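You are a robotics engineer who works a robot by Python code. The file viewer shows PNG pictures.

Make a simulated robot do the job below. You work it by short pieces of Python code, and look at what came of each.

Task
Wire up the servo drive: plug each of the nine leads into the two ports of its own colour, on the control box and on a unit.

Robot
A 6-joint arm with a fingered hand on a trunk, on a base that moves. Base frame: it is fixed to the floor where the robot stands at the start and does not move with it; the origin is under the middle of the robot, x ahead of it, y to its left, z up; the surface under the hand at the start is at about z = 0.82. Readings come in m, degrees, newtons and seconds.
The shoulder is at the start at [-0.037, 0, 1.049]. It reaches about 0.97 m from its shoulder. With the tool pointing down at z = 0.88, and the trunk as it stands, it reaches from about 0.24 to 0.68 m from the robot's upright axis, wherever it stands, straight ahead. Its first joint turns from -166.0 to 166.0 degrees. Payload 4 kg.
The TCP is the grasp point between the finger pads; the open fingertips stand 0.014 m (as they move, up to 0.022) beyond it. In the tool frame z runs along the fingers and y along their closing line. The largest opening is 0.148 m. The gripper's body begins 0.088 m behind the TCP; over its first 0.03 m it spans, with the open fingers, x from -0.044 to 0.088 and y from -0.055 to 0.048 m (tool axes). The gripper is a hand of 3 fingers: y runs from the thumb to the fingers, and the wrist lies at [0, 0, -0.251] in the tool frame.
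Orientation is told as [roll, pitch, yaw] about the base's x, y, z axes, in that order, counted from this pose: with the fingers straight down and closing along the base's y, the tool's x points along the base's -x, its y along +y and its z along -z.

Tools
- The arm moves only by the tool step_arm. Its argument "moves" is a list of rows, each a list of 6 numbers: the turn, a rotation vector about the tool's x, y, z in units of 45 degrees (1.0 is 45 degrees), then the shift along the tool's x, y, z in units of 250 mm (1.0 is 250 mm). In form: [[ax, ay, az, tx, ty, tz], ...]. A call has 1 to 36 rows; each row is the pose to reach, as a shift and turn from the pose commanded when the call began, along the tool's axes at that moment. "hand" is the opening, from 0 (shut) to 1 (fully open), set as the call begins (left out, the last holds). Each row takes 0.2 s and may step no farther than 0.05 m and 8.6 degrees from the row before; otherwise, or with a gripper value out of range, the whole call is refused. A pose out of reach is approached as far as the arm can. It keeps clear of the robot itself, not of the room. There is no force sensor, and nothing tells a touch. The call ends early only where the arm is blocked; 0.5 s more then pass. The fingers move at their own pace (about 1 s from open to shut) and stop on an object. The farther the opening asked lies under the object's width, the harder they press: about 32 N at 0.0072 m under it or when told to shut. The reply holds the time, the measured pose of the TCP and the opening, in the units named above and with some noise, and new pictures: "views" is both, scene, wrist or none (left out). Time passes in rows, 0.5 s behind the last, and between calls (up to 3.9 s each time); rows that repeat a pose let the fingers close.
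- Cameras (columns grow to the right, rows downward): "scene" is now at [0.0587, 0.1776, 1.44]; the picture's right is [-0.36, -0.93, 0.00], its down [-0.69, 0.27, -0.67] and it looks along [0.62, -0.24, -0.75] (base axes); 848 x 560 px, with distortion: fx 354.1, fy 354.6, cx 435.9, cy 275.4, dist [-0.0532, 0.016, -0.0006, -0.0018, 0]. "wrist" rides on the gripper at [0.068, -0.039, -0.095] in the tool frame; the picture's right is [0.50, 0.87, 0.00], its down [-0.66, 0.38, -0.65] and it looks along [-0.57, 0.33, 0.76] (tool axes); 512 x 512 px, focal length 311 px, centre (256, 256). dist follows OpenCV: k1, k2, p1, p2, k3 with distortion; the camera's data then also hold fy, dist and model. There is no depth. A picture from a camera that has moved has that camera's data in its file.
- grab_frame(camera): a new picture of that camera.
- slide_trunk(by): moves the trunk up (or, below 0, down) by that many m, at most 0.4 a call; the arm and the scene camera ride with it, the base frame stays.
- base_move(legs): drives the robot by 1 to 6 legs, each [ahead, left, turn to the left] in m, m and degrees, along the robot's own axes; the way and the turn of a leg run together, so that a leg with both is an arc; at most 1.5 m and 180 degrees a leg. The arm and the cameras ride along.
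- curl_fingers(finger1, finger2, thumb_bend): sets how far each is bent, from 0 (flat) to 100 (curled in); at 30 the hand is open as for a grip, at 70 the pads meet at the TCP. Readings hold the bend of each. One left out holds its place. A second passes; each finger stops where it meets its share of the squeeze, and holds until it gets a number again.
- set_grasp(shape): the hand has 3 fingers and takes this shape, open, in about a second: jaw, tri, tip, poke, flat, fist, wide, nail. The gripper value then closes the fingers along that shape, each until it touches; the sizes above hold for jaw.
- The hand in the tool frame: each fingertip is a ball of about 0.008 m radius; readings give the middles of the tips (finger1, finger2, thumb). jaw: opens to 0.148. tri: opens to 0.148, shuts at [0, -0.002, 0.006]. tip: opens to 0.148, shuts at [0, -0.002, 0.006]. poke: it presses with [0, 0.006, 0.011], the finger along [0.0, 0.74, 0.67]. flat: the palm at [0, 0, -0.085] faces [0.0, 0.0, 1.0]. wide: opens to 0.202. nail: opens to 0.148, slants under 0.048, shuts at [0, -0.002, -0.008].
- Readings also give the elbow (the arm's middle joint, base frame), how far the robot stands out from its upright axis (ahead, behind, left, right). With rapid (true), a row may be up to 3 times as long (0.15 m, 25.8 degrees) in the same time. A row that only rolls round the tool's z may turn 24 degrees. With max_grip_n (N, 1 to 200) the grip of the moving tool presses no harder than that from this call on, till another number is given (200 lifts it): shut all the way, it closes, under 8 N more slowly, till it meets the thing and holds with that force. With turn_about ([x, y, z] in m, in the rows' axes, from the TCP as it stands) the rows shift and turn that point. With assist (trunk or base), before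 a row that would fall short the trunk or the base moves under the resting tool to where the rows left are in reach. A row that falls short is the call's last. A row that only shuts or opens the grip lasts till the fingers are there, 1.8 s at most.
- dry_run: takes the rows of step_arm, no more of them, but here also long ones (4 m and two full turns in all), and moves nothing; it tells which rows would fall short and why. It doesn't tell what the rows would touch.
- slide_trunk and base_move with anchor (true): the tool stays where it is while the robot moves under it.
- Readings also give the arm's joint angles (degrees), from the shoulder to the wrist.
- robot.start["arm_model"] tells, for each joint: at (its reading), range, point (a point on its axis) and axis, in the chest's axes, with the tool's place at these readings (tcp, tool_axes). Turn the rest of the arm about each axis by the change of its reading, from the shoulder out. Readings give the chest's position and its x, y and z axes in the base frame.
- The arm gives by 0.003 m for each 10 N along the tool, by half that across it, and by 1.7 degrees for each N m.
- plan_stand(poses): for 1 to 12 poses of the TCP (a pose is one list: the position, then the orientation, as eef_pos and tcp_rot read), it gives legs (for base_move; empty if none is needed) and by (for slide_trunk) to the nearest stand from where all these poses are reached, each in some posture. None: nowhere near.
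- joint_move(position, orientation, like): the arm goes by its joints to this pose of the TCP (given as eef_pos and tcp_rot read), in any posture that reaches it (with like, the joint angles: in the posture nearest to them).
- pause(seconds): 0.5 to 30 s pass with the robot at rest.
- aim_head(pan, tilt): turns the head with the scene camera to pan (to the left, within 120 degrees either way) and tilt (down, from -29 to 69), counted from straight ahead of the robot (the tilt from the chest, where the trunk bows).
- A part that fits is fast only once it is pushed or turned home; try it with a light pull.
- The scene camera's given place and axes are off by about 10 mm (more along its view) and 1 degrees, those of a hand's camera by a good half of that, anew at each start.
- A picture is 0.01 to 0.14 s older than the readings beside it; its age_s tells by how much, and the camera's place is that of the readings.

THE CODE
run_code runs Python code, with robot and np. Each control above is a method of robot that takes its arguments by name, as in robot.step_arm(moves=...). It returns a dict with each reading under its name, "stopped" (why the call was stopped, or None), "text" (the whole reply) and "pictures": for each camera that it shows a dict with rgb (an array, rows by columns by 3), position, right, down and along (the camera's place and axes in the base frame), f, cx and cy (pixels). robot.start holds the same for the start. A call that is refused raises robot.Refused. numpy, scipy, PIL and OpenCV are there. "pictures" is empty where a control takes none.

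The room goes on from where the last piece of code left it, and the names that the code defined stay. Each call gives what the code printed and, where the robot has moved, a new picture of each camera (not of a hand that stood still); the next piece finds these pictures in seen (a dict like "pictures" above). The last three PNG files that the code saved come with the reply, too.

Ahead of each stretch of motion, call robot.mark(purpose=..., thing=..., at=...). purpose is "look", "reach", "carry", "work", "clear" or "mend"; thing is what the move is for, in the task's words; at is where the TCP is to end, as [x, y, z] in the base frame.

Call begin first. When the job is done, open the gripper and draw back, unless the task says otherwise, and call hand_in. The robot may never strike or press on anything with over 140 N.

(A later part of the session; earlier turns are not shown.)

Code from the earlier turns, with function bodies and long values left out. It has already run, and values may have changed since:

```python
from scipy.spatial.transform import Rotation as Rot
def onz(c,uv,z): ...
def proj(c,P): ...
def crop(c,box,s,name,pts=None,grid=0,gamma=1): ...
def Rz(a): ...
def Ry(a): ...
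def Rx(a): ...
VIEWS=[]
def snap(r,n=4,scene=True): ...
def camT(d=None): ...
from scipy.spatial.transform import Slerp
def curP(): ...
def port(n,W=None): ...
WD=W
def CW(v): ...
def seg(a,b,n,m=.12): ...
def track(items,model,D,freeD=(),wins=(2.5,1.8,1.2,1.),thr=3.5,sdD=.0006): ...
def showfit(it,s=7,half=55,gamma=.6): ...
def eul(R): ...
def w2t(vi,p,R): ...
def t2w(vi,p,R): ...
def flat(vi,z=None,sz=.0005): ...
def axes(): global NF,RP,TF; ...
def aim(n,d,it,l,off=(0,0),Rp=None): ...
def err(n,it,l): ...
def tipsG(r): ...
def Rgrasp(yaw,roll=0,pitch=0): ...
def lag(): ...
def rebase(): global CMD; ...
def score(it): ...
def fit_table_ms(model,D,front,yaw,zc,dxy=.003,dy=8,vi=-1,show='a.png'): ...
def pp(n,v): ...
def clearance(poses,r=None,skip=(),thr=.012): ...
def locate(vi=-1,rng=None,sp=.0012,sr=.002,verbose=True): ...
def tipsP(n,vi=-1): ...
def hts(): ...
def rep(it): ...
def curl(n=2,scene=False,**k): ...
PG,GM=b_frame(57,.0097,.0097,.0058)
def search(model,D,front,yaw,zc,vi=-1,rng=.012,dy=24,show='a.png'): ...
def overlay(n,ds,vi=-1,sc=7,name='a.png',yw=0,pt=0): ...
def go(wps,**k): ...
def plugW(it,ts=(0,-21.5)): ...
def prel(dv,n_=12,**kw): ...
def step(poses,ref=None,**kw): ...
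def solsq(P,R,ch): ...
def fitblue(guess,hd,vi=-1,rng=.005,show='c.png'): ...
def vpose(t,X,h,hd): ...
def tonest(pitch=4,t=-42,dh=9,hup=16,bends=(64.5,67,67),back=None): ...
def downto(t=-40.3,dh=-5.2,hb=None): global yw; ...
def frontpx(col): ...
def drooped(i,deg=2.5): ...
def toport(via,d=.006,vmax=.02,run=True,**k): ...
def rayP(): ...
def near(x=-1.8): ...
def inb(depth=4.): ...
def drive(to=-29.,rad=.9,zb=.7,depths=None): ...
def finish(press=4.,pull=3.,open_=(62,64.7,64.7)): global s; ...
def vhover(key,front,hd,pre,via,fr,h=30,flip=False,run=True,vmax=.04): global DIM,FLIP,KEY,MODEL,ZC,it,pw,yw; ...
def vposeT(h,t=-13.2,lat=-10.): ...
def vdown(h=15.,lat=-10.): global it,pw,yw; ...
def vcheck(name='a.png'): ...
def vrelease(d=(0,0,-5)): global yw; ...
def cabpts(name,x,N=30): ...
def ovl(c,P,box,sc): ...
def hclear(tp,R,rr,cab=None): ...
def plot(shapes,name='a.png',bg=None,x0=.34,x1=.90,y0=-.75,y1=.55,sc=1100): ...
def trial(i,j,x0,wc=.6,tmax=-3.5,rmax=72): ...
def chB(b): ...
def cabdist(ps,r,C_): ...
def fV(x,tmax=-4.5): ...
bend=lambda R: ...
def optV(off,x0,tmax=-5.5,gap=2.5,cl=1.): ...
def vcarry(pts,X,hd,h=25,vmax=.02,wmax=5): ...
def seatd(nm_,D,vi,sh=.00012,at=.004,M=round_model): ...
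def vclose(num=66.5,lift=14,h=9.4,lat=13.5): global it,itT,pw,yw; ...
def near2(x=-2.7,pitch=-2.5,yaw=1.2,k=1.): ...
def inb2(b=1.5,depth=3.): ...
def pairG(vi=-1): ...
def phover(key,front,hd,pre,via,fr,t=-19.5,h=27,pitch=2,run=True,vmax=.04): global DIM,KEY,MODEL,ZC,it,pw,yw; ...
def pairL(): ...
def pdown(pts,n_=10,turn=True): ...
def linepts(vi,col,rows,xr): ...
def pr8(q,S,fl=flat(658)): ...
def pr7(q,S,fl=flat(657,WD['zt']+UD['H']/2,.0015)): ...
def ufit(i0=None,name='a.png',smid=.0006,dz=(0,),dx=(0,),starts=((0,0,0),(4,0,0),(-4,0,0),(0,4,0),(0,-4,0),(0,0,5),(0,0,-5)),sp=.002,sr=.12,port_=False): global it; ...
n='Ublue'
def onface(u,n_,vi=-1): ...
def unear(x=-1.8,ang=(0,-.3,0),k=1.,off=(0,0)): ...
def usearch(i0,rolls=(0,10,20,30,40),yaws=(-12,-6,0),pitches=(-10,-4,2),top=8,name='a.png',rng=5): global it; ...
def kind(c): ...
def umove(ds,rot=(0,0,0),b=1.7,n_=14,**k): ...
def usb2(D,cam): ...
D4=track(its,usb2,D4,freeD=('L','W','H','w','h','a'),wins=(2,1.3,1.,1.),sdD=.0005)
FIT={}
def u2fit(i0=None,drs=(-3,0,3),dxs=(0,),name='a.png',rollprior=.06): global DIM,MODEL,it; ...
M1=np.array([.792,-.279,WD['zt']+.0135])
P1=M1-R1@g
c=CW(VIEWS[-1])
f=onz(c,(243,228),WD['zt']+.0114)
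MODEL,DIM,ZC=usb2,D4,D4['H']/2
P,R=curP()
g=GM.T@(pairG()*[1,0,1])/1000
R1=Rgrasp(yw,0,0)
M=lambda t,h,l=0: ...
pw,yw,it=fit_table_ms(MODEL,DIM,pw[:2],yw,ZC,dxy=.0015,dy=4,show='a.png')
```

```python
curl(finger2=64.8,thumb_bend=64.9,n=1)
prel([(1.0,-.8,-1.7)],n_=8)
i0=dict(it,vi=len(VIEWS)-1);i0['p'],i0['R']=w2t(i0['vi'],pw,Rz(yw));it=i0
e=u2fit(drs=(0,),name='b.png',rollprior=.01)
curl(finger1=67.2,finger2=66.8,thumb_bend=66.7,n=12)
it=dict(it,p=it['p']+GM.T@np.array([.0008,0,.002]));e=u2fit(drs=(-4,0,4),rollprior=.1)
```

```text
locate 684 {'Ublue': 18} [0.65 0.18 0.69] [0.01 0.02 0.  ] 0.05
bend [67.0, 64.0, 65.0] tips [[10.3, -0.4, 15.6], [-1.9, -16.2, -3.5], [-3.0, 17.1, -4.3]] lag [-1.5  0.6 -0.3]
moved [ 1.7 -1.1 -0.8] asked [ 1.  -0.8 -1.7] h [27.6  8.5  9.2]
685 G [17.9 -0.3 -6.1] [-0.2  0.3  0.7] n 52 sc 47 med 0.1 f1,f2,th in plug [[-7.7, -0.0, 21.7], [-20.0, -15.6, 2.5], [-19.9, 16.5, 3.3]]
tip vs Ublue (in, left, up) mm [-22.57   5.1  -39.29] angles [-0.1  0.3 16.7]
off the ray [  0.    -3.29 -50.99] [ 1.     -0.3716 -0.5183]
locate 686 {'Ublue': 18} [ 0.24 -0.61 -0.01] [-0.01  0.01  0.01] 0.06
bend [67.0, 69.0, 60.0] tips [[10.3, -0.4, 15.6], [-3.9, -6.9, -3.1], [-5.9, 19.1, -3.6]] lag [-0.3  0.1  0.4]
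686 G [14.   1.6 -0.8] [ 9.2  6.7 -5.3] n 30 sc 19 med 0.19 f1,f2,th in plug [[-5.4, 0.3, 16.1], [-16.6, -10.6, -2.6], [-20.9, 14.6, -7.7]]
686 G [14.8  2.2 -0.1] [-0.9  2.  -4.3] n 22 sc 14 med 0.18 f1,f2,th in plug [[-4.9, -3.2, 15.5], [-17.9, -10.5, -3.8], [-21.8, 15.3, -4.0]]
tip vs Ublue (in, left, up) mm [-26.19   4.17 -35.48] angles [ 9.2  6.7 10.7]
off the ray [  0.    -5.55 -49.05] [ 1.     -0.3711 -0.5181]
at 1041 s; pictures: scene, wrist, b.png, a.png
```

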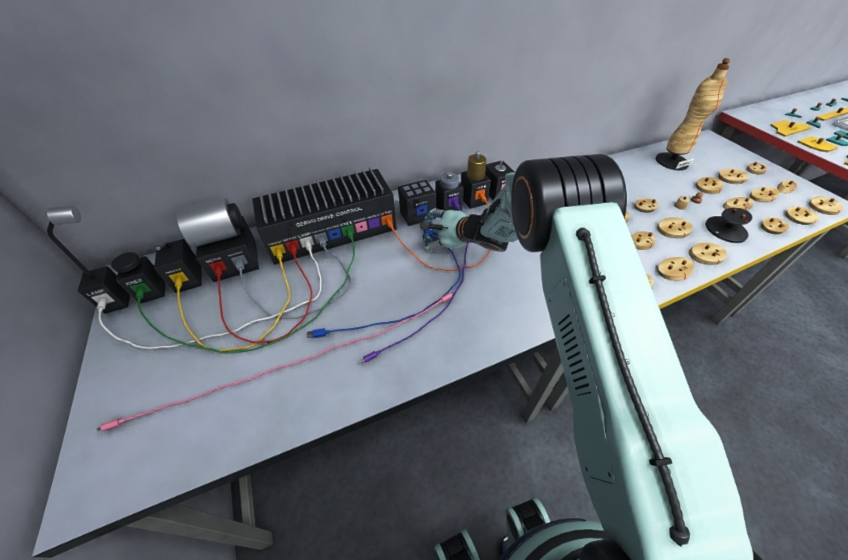

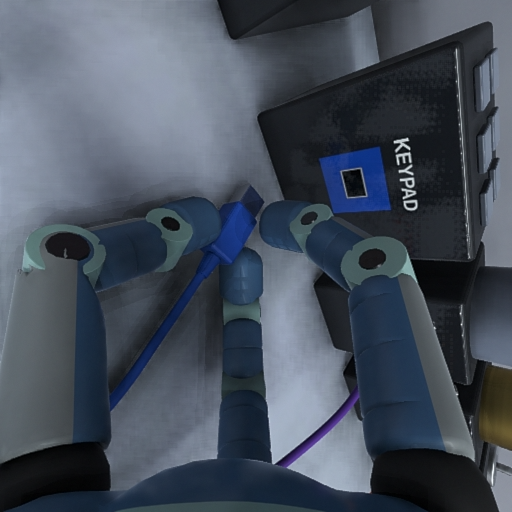

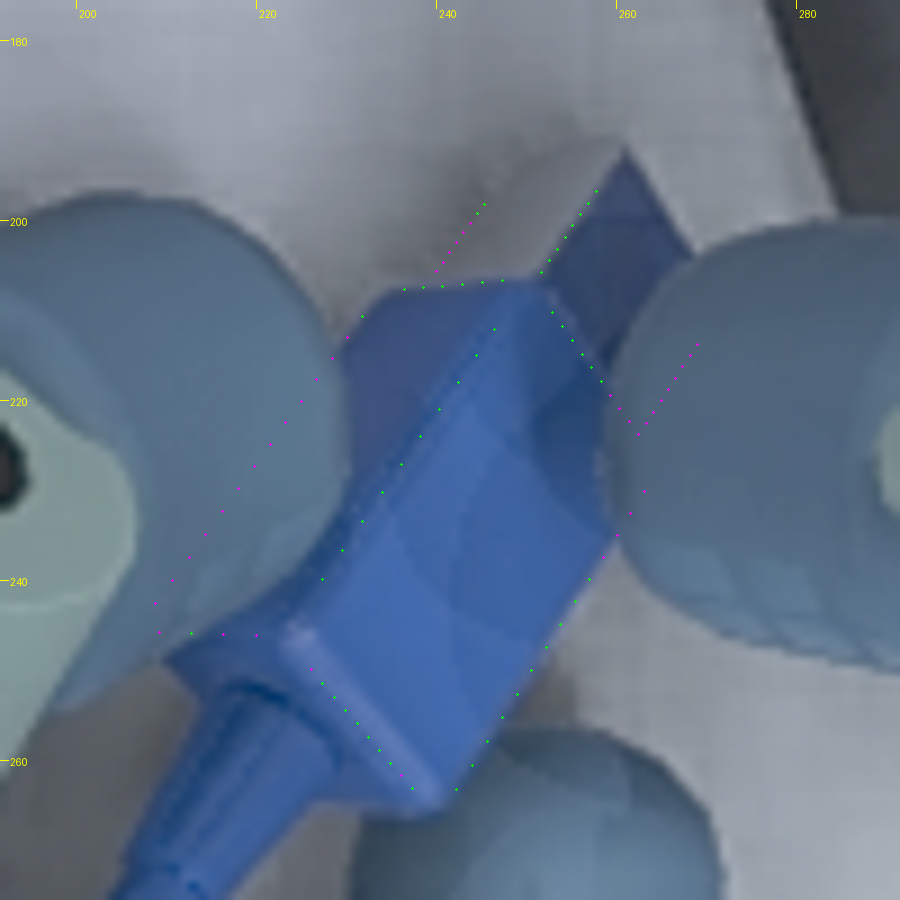

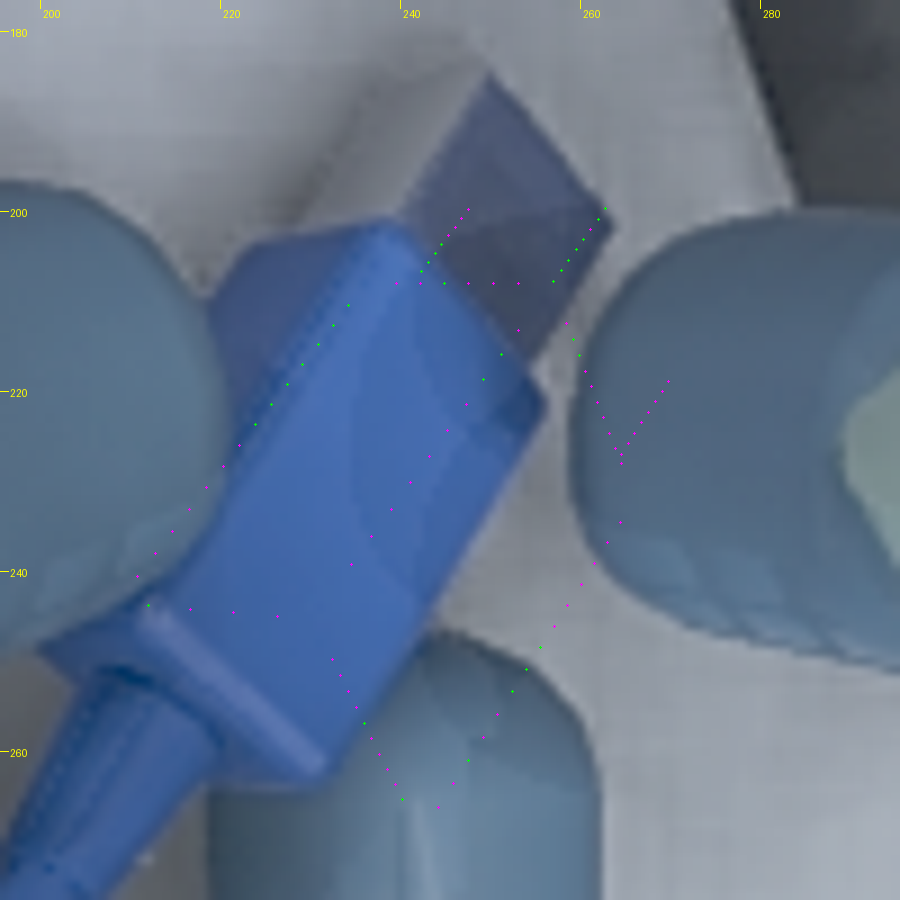

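```python
print(VIEWS[-1]['r']['fingertips'])
r=robot.pause(seconds=.7);snap(r,10,False);locate();print(r['bend'],r['fingertips'],tipsG(r).tolist())
crop(CW(VIEWS[-1]),(170,170,310,310),7,None,gamma=.55,grid=20).save('a.png')
```

```text
[[0.0118, 0.0073, 0.0059], [-0.0117, 0.0012, 0.0042], [-0.0001, -0.0221, 0.0028]]
locate 687 {'Ublue': 18} [ 0.24 -0.63 -0.06] [-0.01  0.01  0.01] 0.08
[67.0, 70.0, 58.0] [[0.0118, 0.0073, 0.0059], [-0.0109, 0.0014, 0.0032], [0.0, -0.0234, 0.0024]] [[10.3, -0.4, 15.6], [-4.3, -6.7, -1.8], [-6.6, 20.3, -3.9]]
at 1042 s; pictures: scene, wrist, a.png
```

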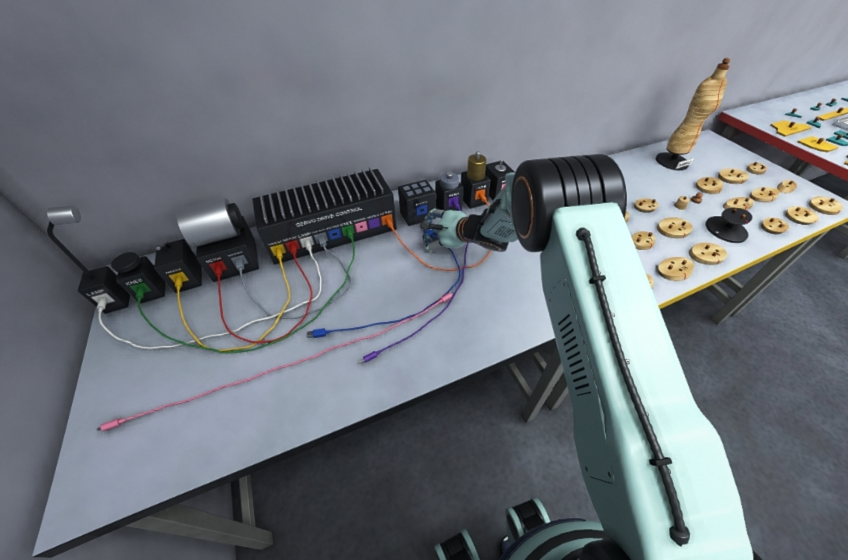

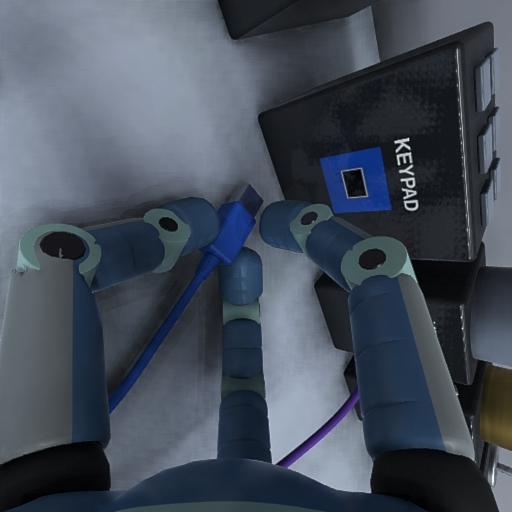

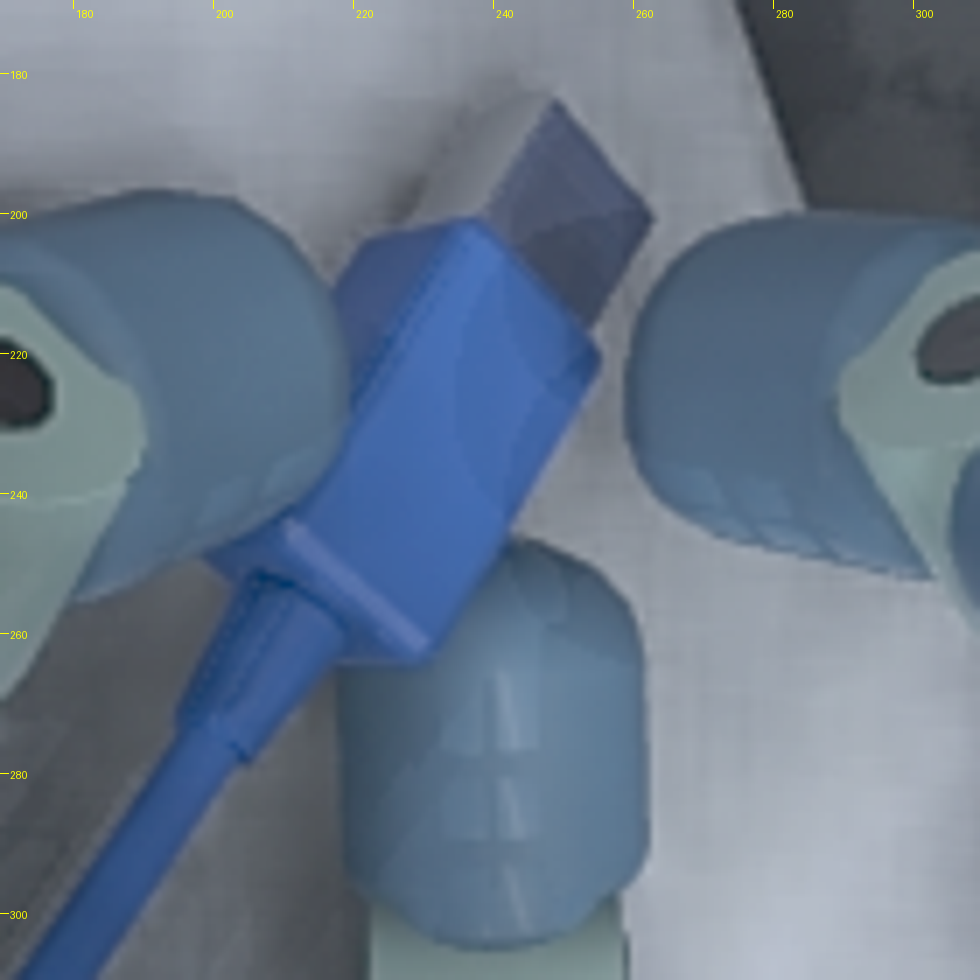

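```python
usearch(it,rolls=(-15,-10,-5,0),yaws=(-3,1,5),pitches=(-4,0,4),rng=6,name='a.png') if False else None
B=[];vi=len(VIEWS)-1;m=np.array(VIEWS[vi]['r']['fingertips'])[1:].mean(0)
for x in (13,15,17):
  for z in (-6,-4):
    for ro in (-12,-6,0):
        p=PG+GM.T@np.array([x,7,z])/1000;R=GM.T@Rz(1)@Rx(ro)
        pr=lambda q,S,p=p,R=R:np.r_[(q-p)/.004,Rot.from_matrix(R.T@S).as_rotvec()/.15,((m-q)@S)[1]/.0015]
        i=dict(vi=vi,p=p,R=R,prior=pr);track([i],usb2,D4,wins=(4,2.5,1.5,1));i['sc']=score(i);B.append(i)
B.sort(key=lambda b:-b['sc'])
for b in B[:5]: rep(b)
it=B[0];plugW(it,(0,-24));showfit(it,s=9,half=50,gamma=.55).save('a.png')
```

```text
687 G [13.2  7.7 -3.9] [-5.7 -1.2  6.3] n 68 sc 61 med 0.16 f1,f2,th in plug [[-3.4, -9.7, 18.7], [-18.9, -12.6, 1.2], [-18.3, 14.6, 1.8]]
687 G [13.2  7.7 -3.9] [-5.8 -1.2  6.3] n 68 sc 61 med 0.16 f1,f2,th in plug [[-3.4, -9.7, 18.7], [-18.9, -12.6, 1.2], [-18.3, 14.6, 1.9]]
687 G [13.2  7.7 -3.9] [-5.7 -1.2  6.3] n 68 sc 61 med 0.15 f1,f2,th in plug [[-3.4, -9.7, 18.7], [-18.9, -12.6, 1.2], [-18.3, 14.6, 1.8]]
687 G [13.2  7.8 -3.8] [-5.7 -1.2  6.3] n 68 sc 61 med 0.16 f1,f2,th in plug [[-3.3, -9.7, 18.6], [-18.9, -12.6, 1.1], [-18.3, 14.5, 1.7]]
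687 G [13.2  7.8 -3.8] [-5.8 -1.2  6.3] n 68 sc 61 med 0.16 f1,f2,th in plug [[-3.3, -9.7, 18.6], [-18.9, -12.6, 1.1], [-18.3, 14.5, 1.8]]
axis [[795.6, -272.0, 7.7], [773.9, -282.1, 7.2]] [-5.7 -1.2 25. ] tips h [27.3  9.8  7.7]
at 1042 s; pictures: a.png
```

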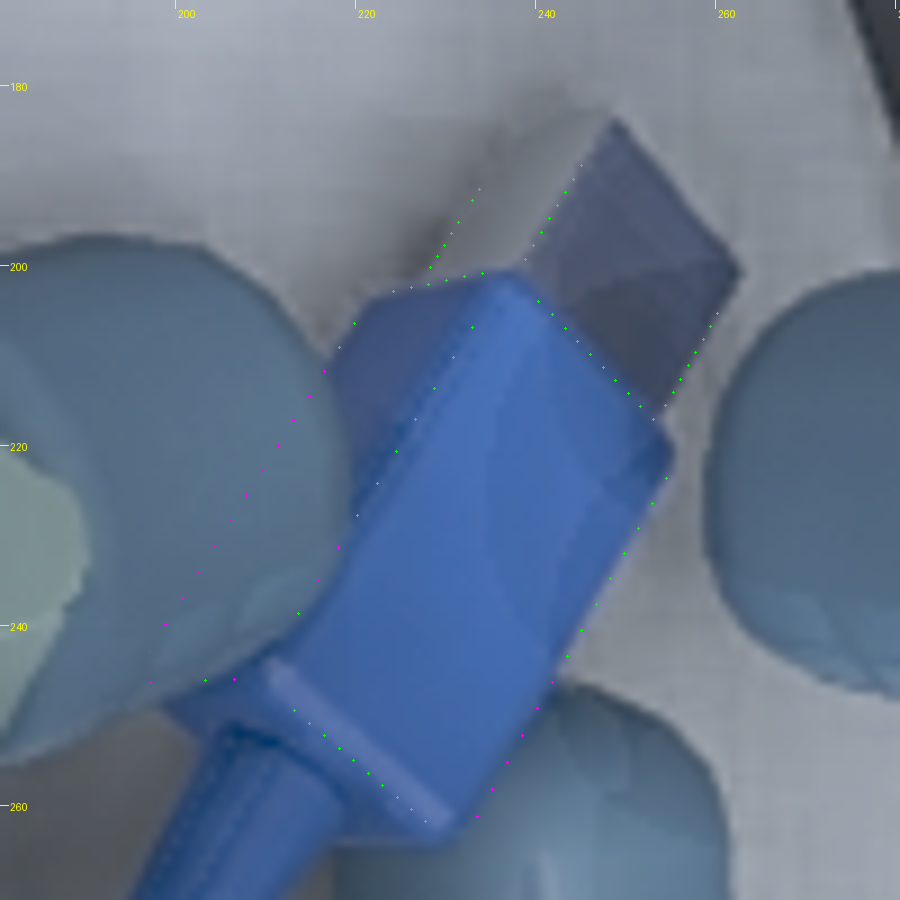

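```python
rebase();P,R=curP();itN=dict(it,R=GM.T@Rz(4)@Ry(-2)@Rx(-5));tgt=aim(n,.012,itN,.012,off=(.002,.003));print(tgt[0],P)
robot.mark(purpose='carry',thing='blue lead plug',at=[float(x) for x in tgt[0]])
Rm=Slerp([0,1],Rot.from_matrix([R,tgt[1]]))(.75).as_matrix()
go([(P+[0,0,.009],R),(tgt[0]+RP@[-.008,0,-.007],Rm),tgt],vmax=.012,wmax=5,n=14,scene=False,usecmd=False)
def u2wide(xs=(-2,0,2),zs=(-2,0,2),ros=(-5,0,5),yaws=(0,),name='a.png'):
    global it,MODEL,DIM
    B=[];vi=len(VIEWS)-1;mm=lambda v:np.array(VIEWS[v]['r']['fingertips'])[1:].mean(0);m=mm(vi);p0=it['p']+m-mm(it['vi']);R0=it['R']
    for x in xs:
      for z in zs:
        for ro in ros:
          for ya in yaws:
            R=R0@Rz(ya)@Rx(ro);p=p0+R0@np.array([x,0,z])/1000+(R[:,0]-R0[:,0])*.019
            pr=lambda q,S,p=p,R=R:np.r_[(q-p)/.004,Rot.from_matrix(R.T@S).as_rotvec()/.15,(((m-q)@S)[1]-.0005)/.0012]
            i=dict(vi=vi,p=p,R=R,prior=pr);track([i],usb2,D4,wins=(3,2,1.3,1));i['sc']=score(i)-.5*pr(i['p'],i['R'])[-1]**2;B.append(i)
    B.sort(key=lambda b:-b['sc']);seen_=[]
    for b in B:
        a=np.array(eul(GM@b['R']))
        if all(abs(a-s).max()>1.5 for s in seen_) and len(seen_)<3: seen_.append(a);rep(b)
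    it=B[0];e=err(n,it,.012);print('off the ray',(e-rayP()*e[0]).round(2),rayP());showfit(it,s=9,half=50,gamma=.55).save(name);return e
e=u2wide(yaws=(0,-4))
```

```text
[ 0.799  -0.2847  0.8728] [ 0.7856 -0.2835  0.8326]
clearance mm: {'table': (2.1, 'thtip', 0)}
8 rows; q min [  9.  49.  78. -65. -32.  95.] max [ 14.  55.  83. -35. -17. 103.] err 0.0
locate 688 {'Ublue': 21, 'Corange': 7} [ 1.72 -0.26 -0.55] [0.01 0.   0.05] 0.07
miss mm [0.4 0.2 0. ] deg [-0.1 -0.1  0.2] lag [0.4 0.2 0. ] bend [67.0, 70.0, 58.0] tips [[9.8, 1.0, 14.3], [-5.1, -6.4, -1.2], [-7.0, 20.1, -4.2]]
688 G [13.   7.8 -4. ] [-8.4 -1.   4.6] n 61 sc 54 med 0.15 f1,f2,th in plug [[-3.4, -9.1, 17.3], [-19.1, -13.0, 1.3], [-18.9, 13.7, 2.2]]
688 G [13.6  6.9 -5.5] [-8.7  3.5  2.3] n 63 sc 51 med 0.17 f1,f2,th in plug [[-5.2, -8.6, 18.4], [-19.5, -12.9, 1.2], [-20.1, 13.8, 2.2]]
688 G [14.   7.  -5.1] [-2.  -2.7  5.5] n 60 sc 49 med 0.15 f1,f2,th in plug [[-3.8, -6.2, 19.4], [-20.1, -11.6, 4.5], [-19.6, 15.0, 2.4]]
tip vs Ublue (in, left, up) mm [-11.88   2.49   2.7 ] angles [-3.5  0.8  0.8]
off the ray [  0.    -5.6  -12.29] [ 1.     -0.6811 -1.2619]
at 1044 s; pictures: scene, wrist, a.png
```

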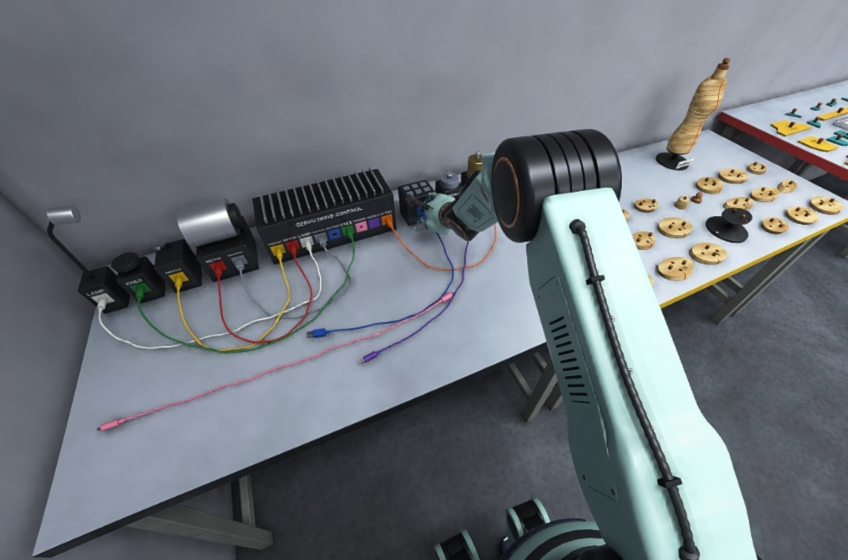

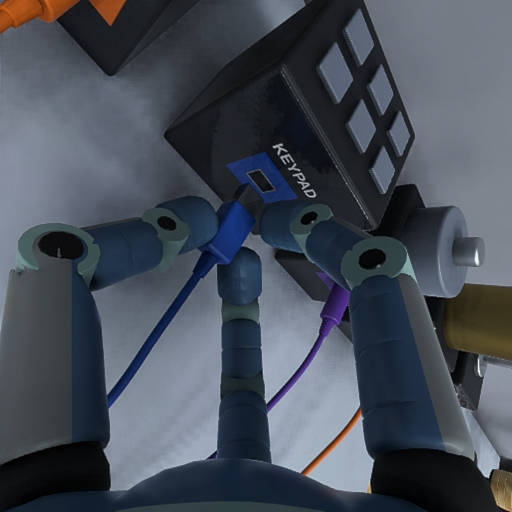

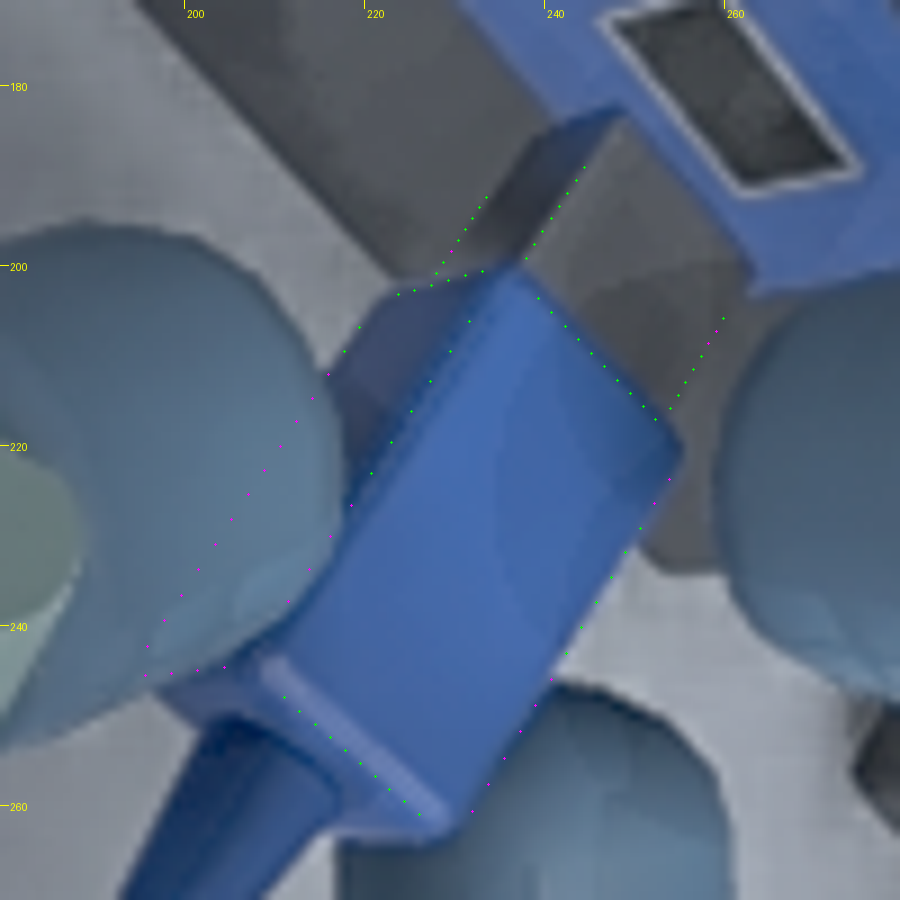

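```python
def usb3(D,cam):
    P,T=usb2(D,cam);w,h=D['w']/2,D['h']/2
    E=[seg((D['l1'],-w+.001,h),(D['l1'],w-.001,h),10),seg((D['l2'],w,-h+.002),(D['l2'],w,h-.0015),4,.1)]
    return np.concatenate([P]+[e[0] for e in E]),np.concatenate([T]+[e[1] for e in E])
D5=dict(D4,l1=.0118,l2=.0118);its=[]
for vi,f,y in ((669,(.801,-.2757),19.2),(671,(.801,-.2757),19.2),(682,(.8016,-.2776),18.8),(683,(.8022,-.2774),19.3),(685,(.8022,-.2774),19.3)):
    p,R=w2t(vi,np.r_[f,.8267],Rz(y));fl=flat(vi,WD['zt']+.0057,.0004);its.append(dict(vi=vi,p=p,R=R,prior=lambda q,S,fl=fl:fl(q,S)*2))
D5=track(its,usb3,D5,freeD=('L','W','H','w','h','a','l1','l2'),wins=(2,1.3,1.,1.),sdD=.0005);print({k:round(float(v)*1000,2) for k,v in D5.items()})
for i in its: rep(i)
MODEL,DIM=usb3,D5
def u3(vi,i0,ros=(-4,0,4),zs=(-1.5,0,1.5),mid=.0012):
    B=[];m=np.array(VIEWS[vi]['r']['fingertips'])[1:].mean(0)
    for ro in ros:
      for z in zs:
        R=i0['R']@Rx(ro);u=i0['p']-camT()['position'];p=i0['p']+u/np.linalg.norm(u)*z/1000
        pr=lambda q,S,p=p,R=R:np.r_[(q-p)/.004,Rot.from_matrix(R.T@S).as_rotvec()/.15,(((m-q)@S)[1]-.0005)/mid]
        i=dict(vi=vi,p=p,R=R,prior=pr);track([i],usb3,D5,wins=(2.5,1.5,1));i['sc']=score(i)-.5*pr(i['p'],i['R'])[-1]**2;B.append(i)
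    B.sort(key=lambda b:-b['sc']);s_=[]
    for b in B:
        a=np.array(eul(GM@b['R']))
        if all(abs(a-s).max()>1. for s in s_) and len(s_)<3: s_.append(a);rep(b)
    e=err(n,B[0],.0122);print('off the ray',(e-rayP()*e[0]).round(2));return B[0]
u3(687,it);it=u3(688,it);showfit(it,s=9,half=50,gamma=.55).save('a.png')
print('contact pictures:');u3(676,FIT[676],ros=(-6,-4));u3(677,FIT[677],ros=(-6,-4));u3(679,FIT[679],ros=(0,3));
```

```text
{'L': 24.69, 'W': 14.0, 'H': 11.27, 'l': 12.2, 'w': 11.31, 'h': 8.61, 'a': 0.09, 'b': 0.0, 'l1': 11.87, 'l2': 13.24}
669 G [ 25.5  -0.6 -15.9] [ 1.3 -3.5 10.6] n 86 sc 77 med 0.12 f1,f2,th in plug [[-7.0, 3.4, 39.2], [-30.8, -11.6, 12.8], [-23.6, 22.5, 12.5]]
671 G [ 25.5  -0.6 -15.9] [ 1.3 -3.5 10.5] n 87 sc 77 med 0.12 f1,f2,th in plug [[-7.0, 3.4, 39.2], [-30.8, -11.6, 12.7], [-23.6, 22.5, 12.4]]
682 G [ 10.2  -0.4 -10.1] [-2.5 -3.   9.4] n 87 sc 79 med 0.09 f1,f2,th in plug [[1.5, -1.1, 25.6], [-15.6, -15.1, 5.3], [-9.3, 20.2, 6.9]]
683 G [19.5 -0.9 -7.6] [-0.   0.3  0.4] n 73 sc 66 med 0.09 f1,f2,th in plug [[-9.3, 0.6, 23.1], [-22.7, -16.6, 2.5], [-22.1, 19.3, 3.0]]
685 G [18.  -0.5 -6.3] [-0.1  0.2  0.8] n 65 sc 59 med 0.12 f1,f2,th in plug [[-7.7, 0.1, 21.9], [-20.1, -15.5, 2.7], [-20.0, 16.6, 3.5]]
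687 G [13.1  7.7 -3.9] [-5.5 -0.7  5.9] n 81 sc 72 med 0.15 f1,f2,th in plug [[-3.3, -9.6, 18.7], [-18.7, -12.7, 1.1], [-18.3, 14.5, 1.6]]
tip vs Ublue (in, left, up) mm [-29.18  12.28 -37.22] angles [-5.5 -0.7 21.9]
off the ray [  0.    -7.59 -74.04]
688 G [13.6  7.4 -4.4] [-9.2 -2.8  5.6] n 77 sc 64 med 0.18 f1,f2,th in plug [[-3.5, -9.0, 17.7], [-19.8, -12.4, 2.2], [-19.3, 14.3, 3.5]]
tip vs Ublue (in, left, up) mm [-11.04   2.33   2.66] angles [-4.3 -1.   1.7]
off the ray [  0.    -5.19 -11.28]
contact pictures:
676 G [15.5 -0.8 -2.2] [-7.3 -2.7 -0.8] n 79 sc 69 med 0.14 f1,f2,th in plug [[1.5, -2.3, 24.9], [-17.0, -12.7, -0.1], [-17.2, 14.5, 1.6]]
676 G [16.4 -1.3 -2.8] [-8.2 -4.7  0.4] n 74 sc 63 med 0.23 f1,f2,th in plug [[1.5, -2.3, 25.6], [-18.1, -12.0, 1.2], [-17.8, 15.2, 3.3]]
tip vs Ublue (in, left, up) mm [-1.16  1.36  1.93] angles [-1.   0.4 -3. ]
off the ray [0.   0.57 0.47]
677 G [16.  -0.6 -3.7] [-6.7 -1.6  0.9] n 64 sc 55 med 0.17 f1,f2,th in plug [[0.5, -2.4, 26.5], [-17.9, -12.5, 1.4], [-17.3, 14.7, 2.8]]
tip vs Ublue (in, left, up) mm [ 0.91  0.13 -0.23] angles [-0.2  1.1 -1.2]
off the ray [0.   0.75 0.92]
679 G [ 9.5  0.7 -3.1] [-10.   -1.8   2.7] n 51 sc 45 med 0.12 f1,f2,th in plug [[0.3, -4.2, 18.9], [-10.2, -13.5, -1.2], [-10.4, 12.0, 2.9]]
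tip vs Ublue (in, left, up) mm [ 1.03 -0.   -0.22] angles [-3.5  0.8  0.6]
off the ray [0.   0.7  1.09]
at 1044 s; pictures: a.png
```

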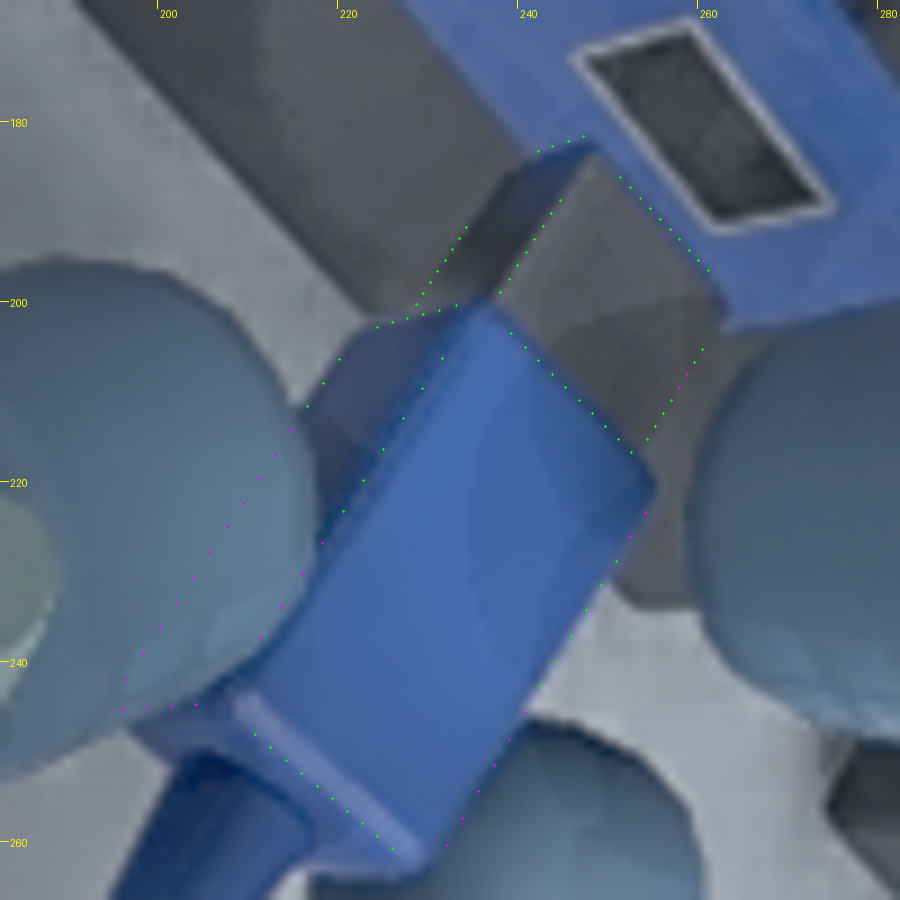

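```python
def umove(ds,rot=(0,0,0),b=.5,n_=14,fit=True):
    global it
    p,Q=t2w(it['vi'],it['p'],it['R']);tip=p+Q[:,0]*.0122+RP@rayP()*b/1000;P,R=curP();ps=[]
    for j,d in enumerate(ds):
        T=Rot.from_rotvec(RP@np.array(rot)*min(1,(j+1)/2),degrees=True).as_matrix();ps.append((tip+T@(P-tip)+RP@np.array(d)/1000,T@R))
    clearance(ps,thr=.004);r=step(ps);snap(r,n_,False);locate(verbose=False);print('lag',lag(),r['bend'],tipsG(r).tolist())
    it=u3(len(VIEWS)-1,it,ros=(-2,2));showfit(it,s=9,half=50,gamma=.55).save('a.png');c=CW(VIEWS[-1]);u=proj(c,port(n))
    crop(c,(u[0]-40,u[1]-35,u[0]+40,u[1]+45),12,None,gamma=.5,grid=10).save('b.png');print(rayP())
robot.mark(purpose='work',thing='blue lead plug into its port',at=[float(v) for v in pp(n,(-15,-7,4))]);rebase()
umove([(2,-.4,-.1),(6,-.9,-.3),(8.3,-1.0,-.3),(9.0,-1.0,-.3)],rot=(3.2,.5,-1.3))
```

```text
clearance mm: {}
lag [ 0.3  0.2 -1.2] [67.0, 70.0, 58.0] [[9.8, 1.0, 14.3], [-5.1, -6.4, -1.2], [-7.0, 20.1, -4.2]]
689 G [12.6  8.1 -3.1] [-9.4 -1.3  5.1] n 79 sc 66 med 0.16 f1,f2,th in plug [[-3.0, -9.6, 16.2], [-18.9, -13.1, 0.2], [-18.5, 13.6, 1.6]]
tip vs Ublue (in, left, up) mm [-2.61  2.03  2.31] angles [-1.2  0.9  0.1]
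off the ray [ 0.    0.18 -1.54]
[ 1.     -0.7076 -1.4752]
at 1045 s; pictures: scene, wrist, a.png, b.png
```

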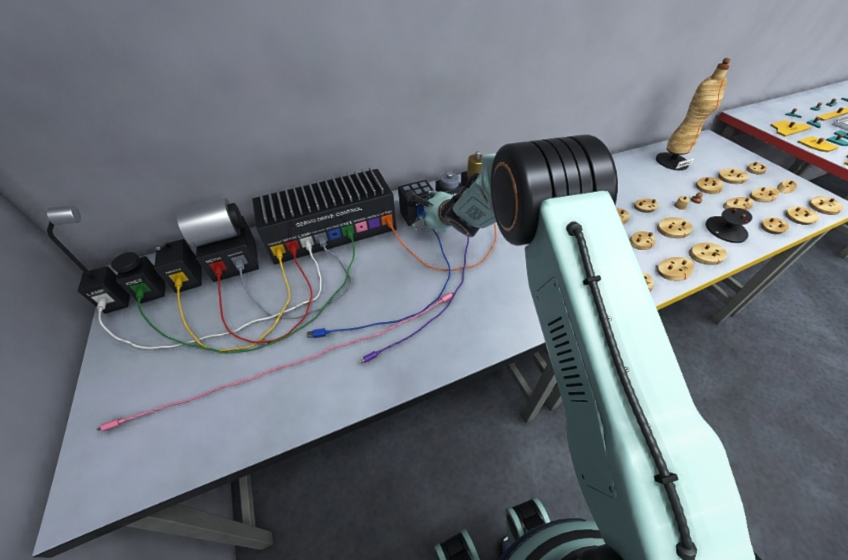

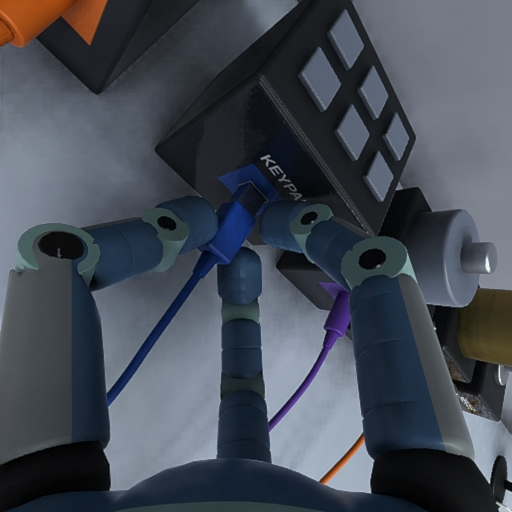

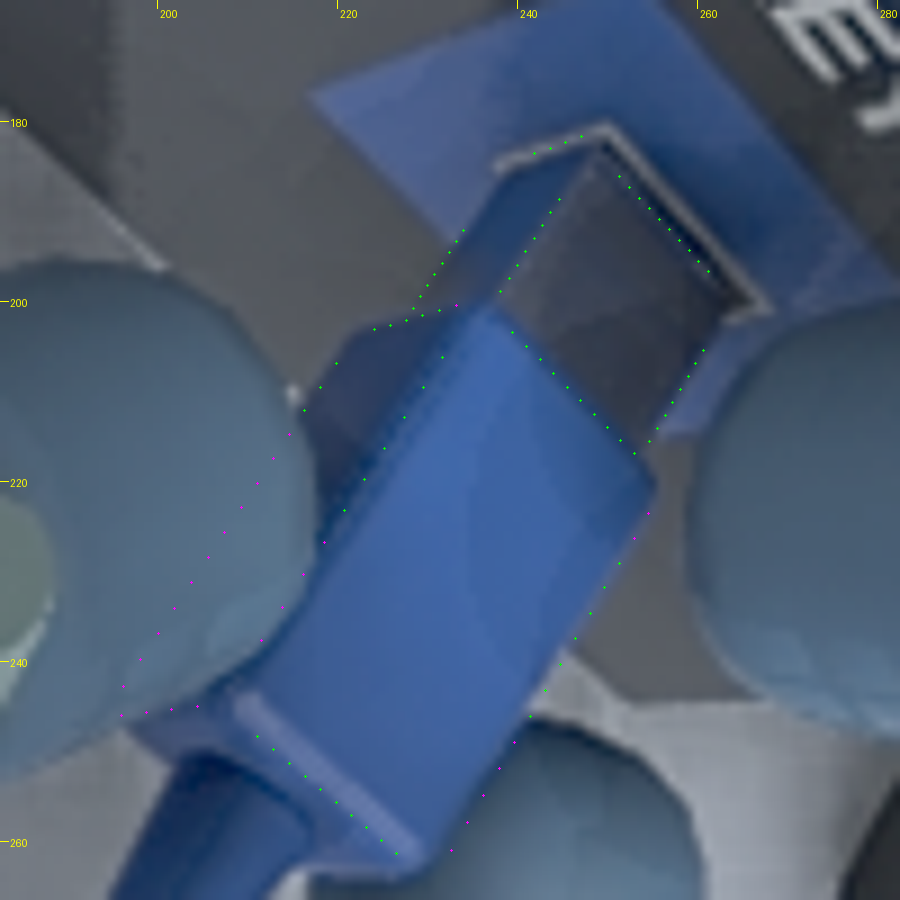

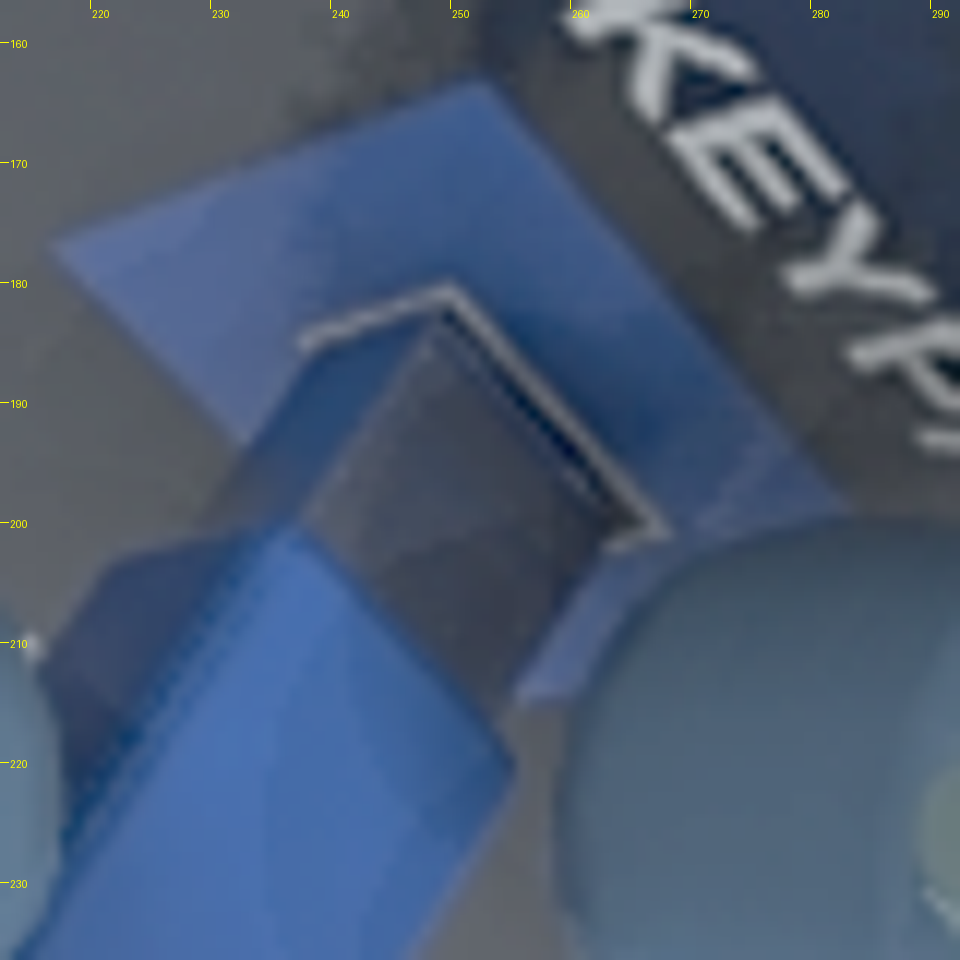

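```python
umove([(.9,-.85,.05),(1.9,-1.5,-1.25),(2.9,-1.45,-1.2),(3.7,-1.4,-1.1)],rot=(.5,-.5,0),b=1.)
```

```text
clearance mm: {}
lag [-0.  -0.2 -0.8] [67.0, 70.0, 58.0] [[9.8, 1.0, 14.3], [-5.8, -5.6, -1.3], [-7.0, 20.1, -4.2]]
690 G [12.3  7.7 -4.4] [-6.5  1.4  2. ] n 75 sc 60 med 0.19 f1,f2,th in plug [[-3.2, -8.7, 17.8], [-18.7, -12.9, 1.2], [-18.9, 13.0, 1.2]]
tip vs Ublue (in, left, up) mm [ 0.27 -0.48 -0.56] angles [ 2.   3.9 -2.4]
off the ray [ 0.   -0.29 -0.15]
[ 1.     -0.6982 -1.5144]
at 1046 s; pictures: scene, wrist, a.png, b.png
```

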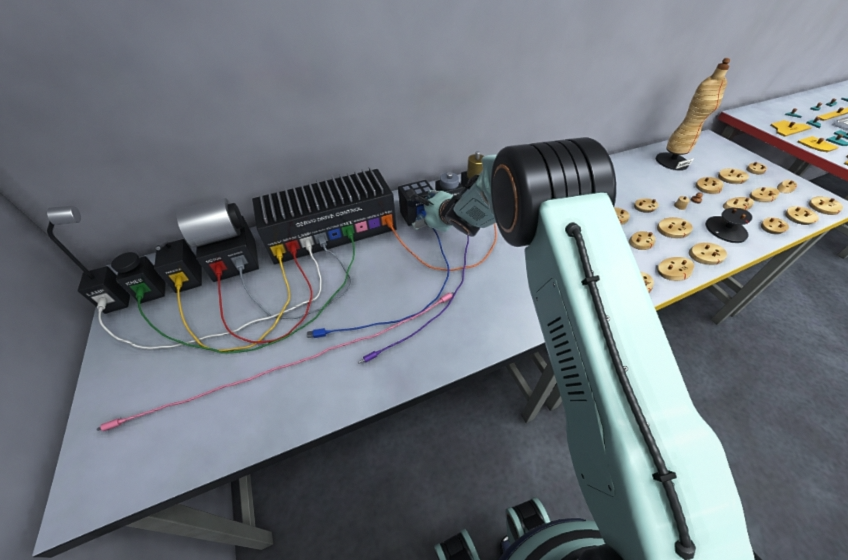

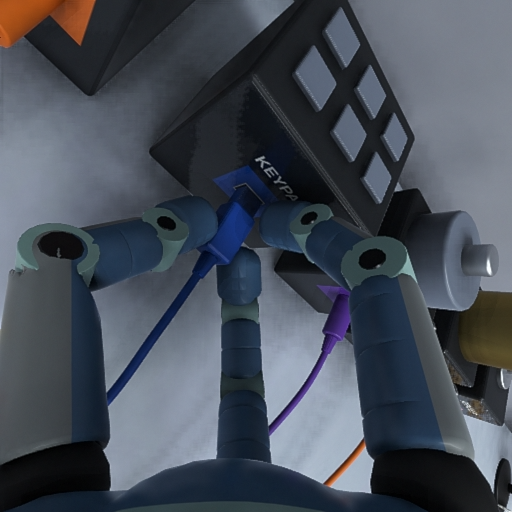

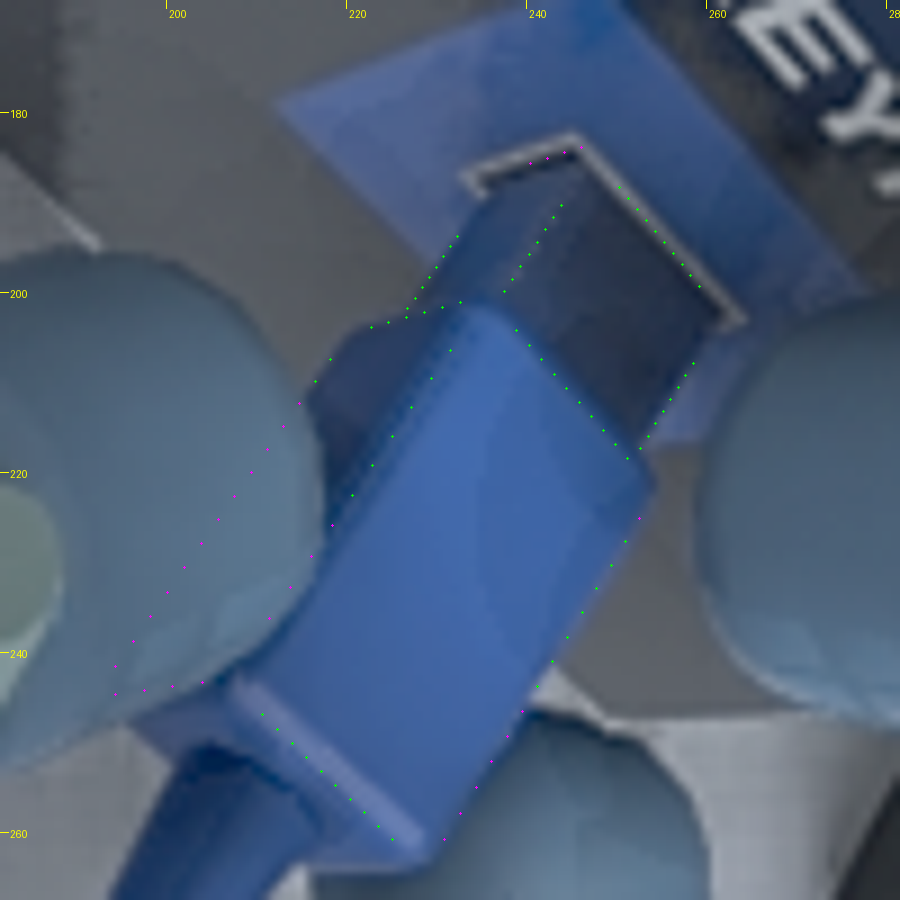

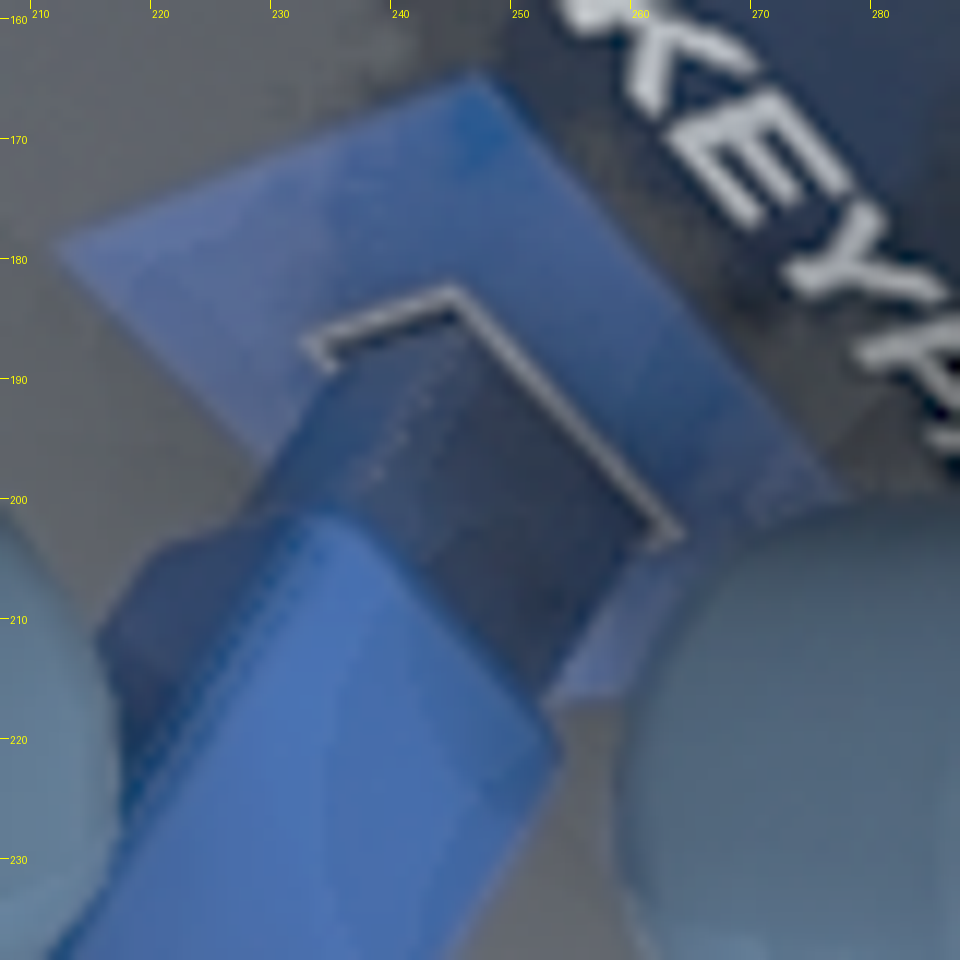

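```python
def urock(adv,rad=.6,roll=2.,cyc=2,per=6,rot=(0,0,0),n_=14):
    global it
    P,R=curP();C=pp(n,(-6,0,0));ps=[];N=cyc*per
    for k in range(1,N+2):
        f=min(1,k/N);a=2*np.pi*k/per;w=(k<=N)*min(1,k/2);T=Rot.from_rotvec(RP@(np.array(rot)*f+[roll*w*np.sin(2*np.pi*k/(N/ (cyc-.5)) ),0,0]),degrees=True).as_matrix()
        ps.append((C+T@(P-C)+RP@(np.array(adv)*f+[0,w*rad*np.cos(a),w*rad*np.sin(a)])/1000,T@R))
    clearance(ps,thr=.004);r=step(ps);snap(r,n_,False);locate(verbose=False);print('lag',lag(),r['bend'],tipsG(r).tolist(),tipsP(n).tolist())
    overlay(n,[2,5,8],sc=7);c=CW(VIEWS[-1]);u=proj(c,port(n));crop(c,(u[0]-60,u[1]-35,u[0]+40,u[1]+85),8,None,gamma=.5,grid=10).save('b.png')
DIM=dict(D5);urock((4.5,-.7,-1.2))
```

```text
clearance mm: {'unit': (1.8, 'f1tip', 12)}
lag [-1.4 -0.2 -1.9] [67.0, 71.0, 58.0] [[9.8, 1.0, 14.3], [-5.8, -5.6, -1.3], [-7.4, 21.2, -4.3]] [[-11.2, -9.9, 15.7], [-27.8, -12.8, 0.0], [-27.3, 14.2, 1.2]]
at 1049 s; pictures: scene, wrist, a.png, b.png
```

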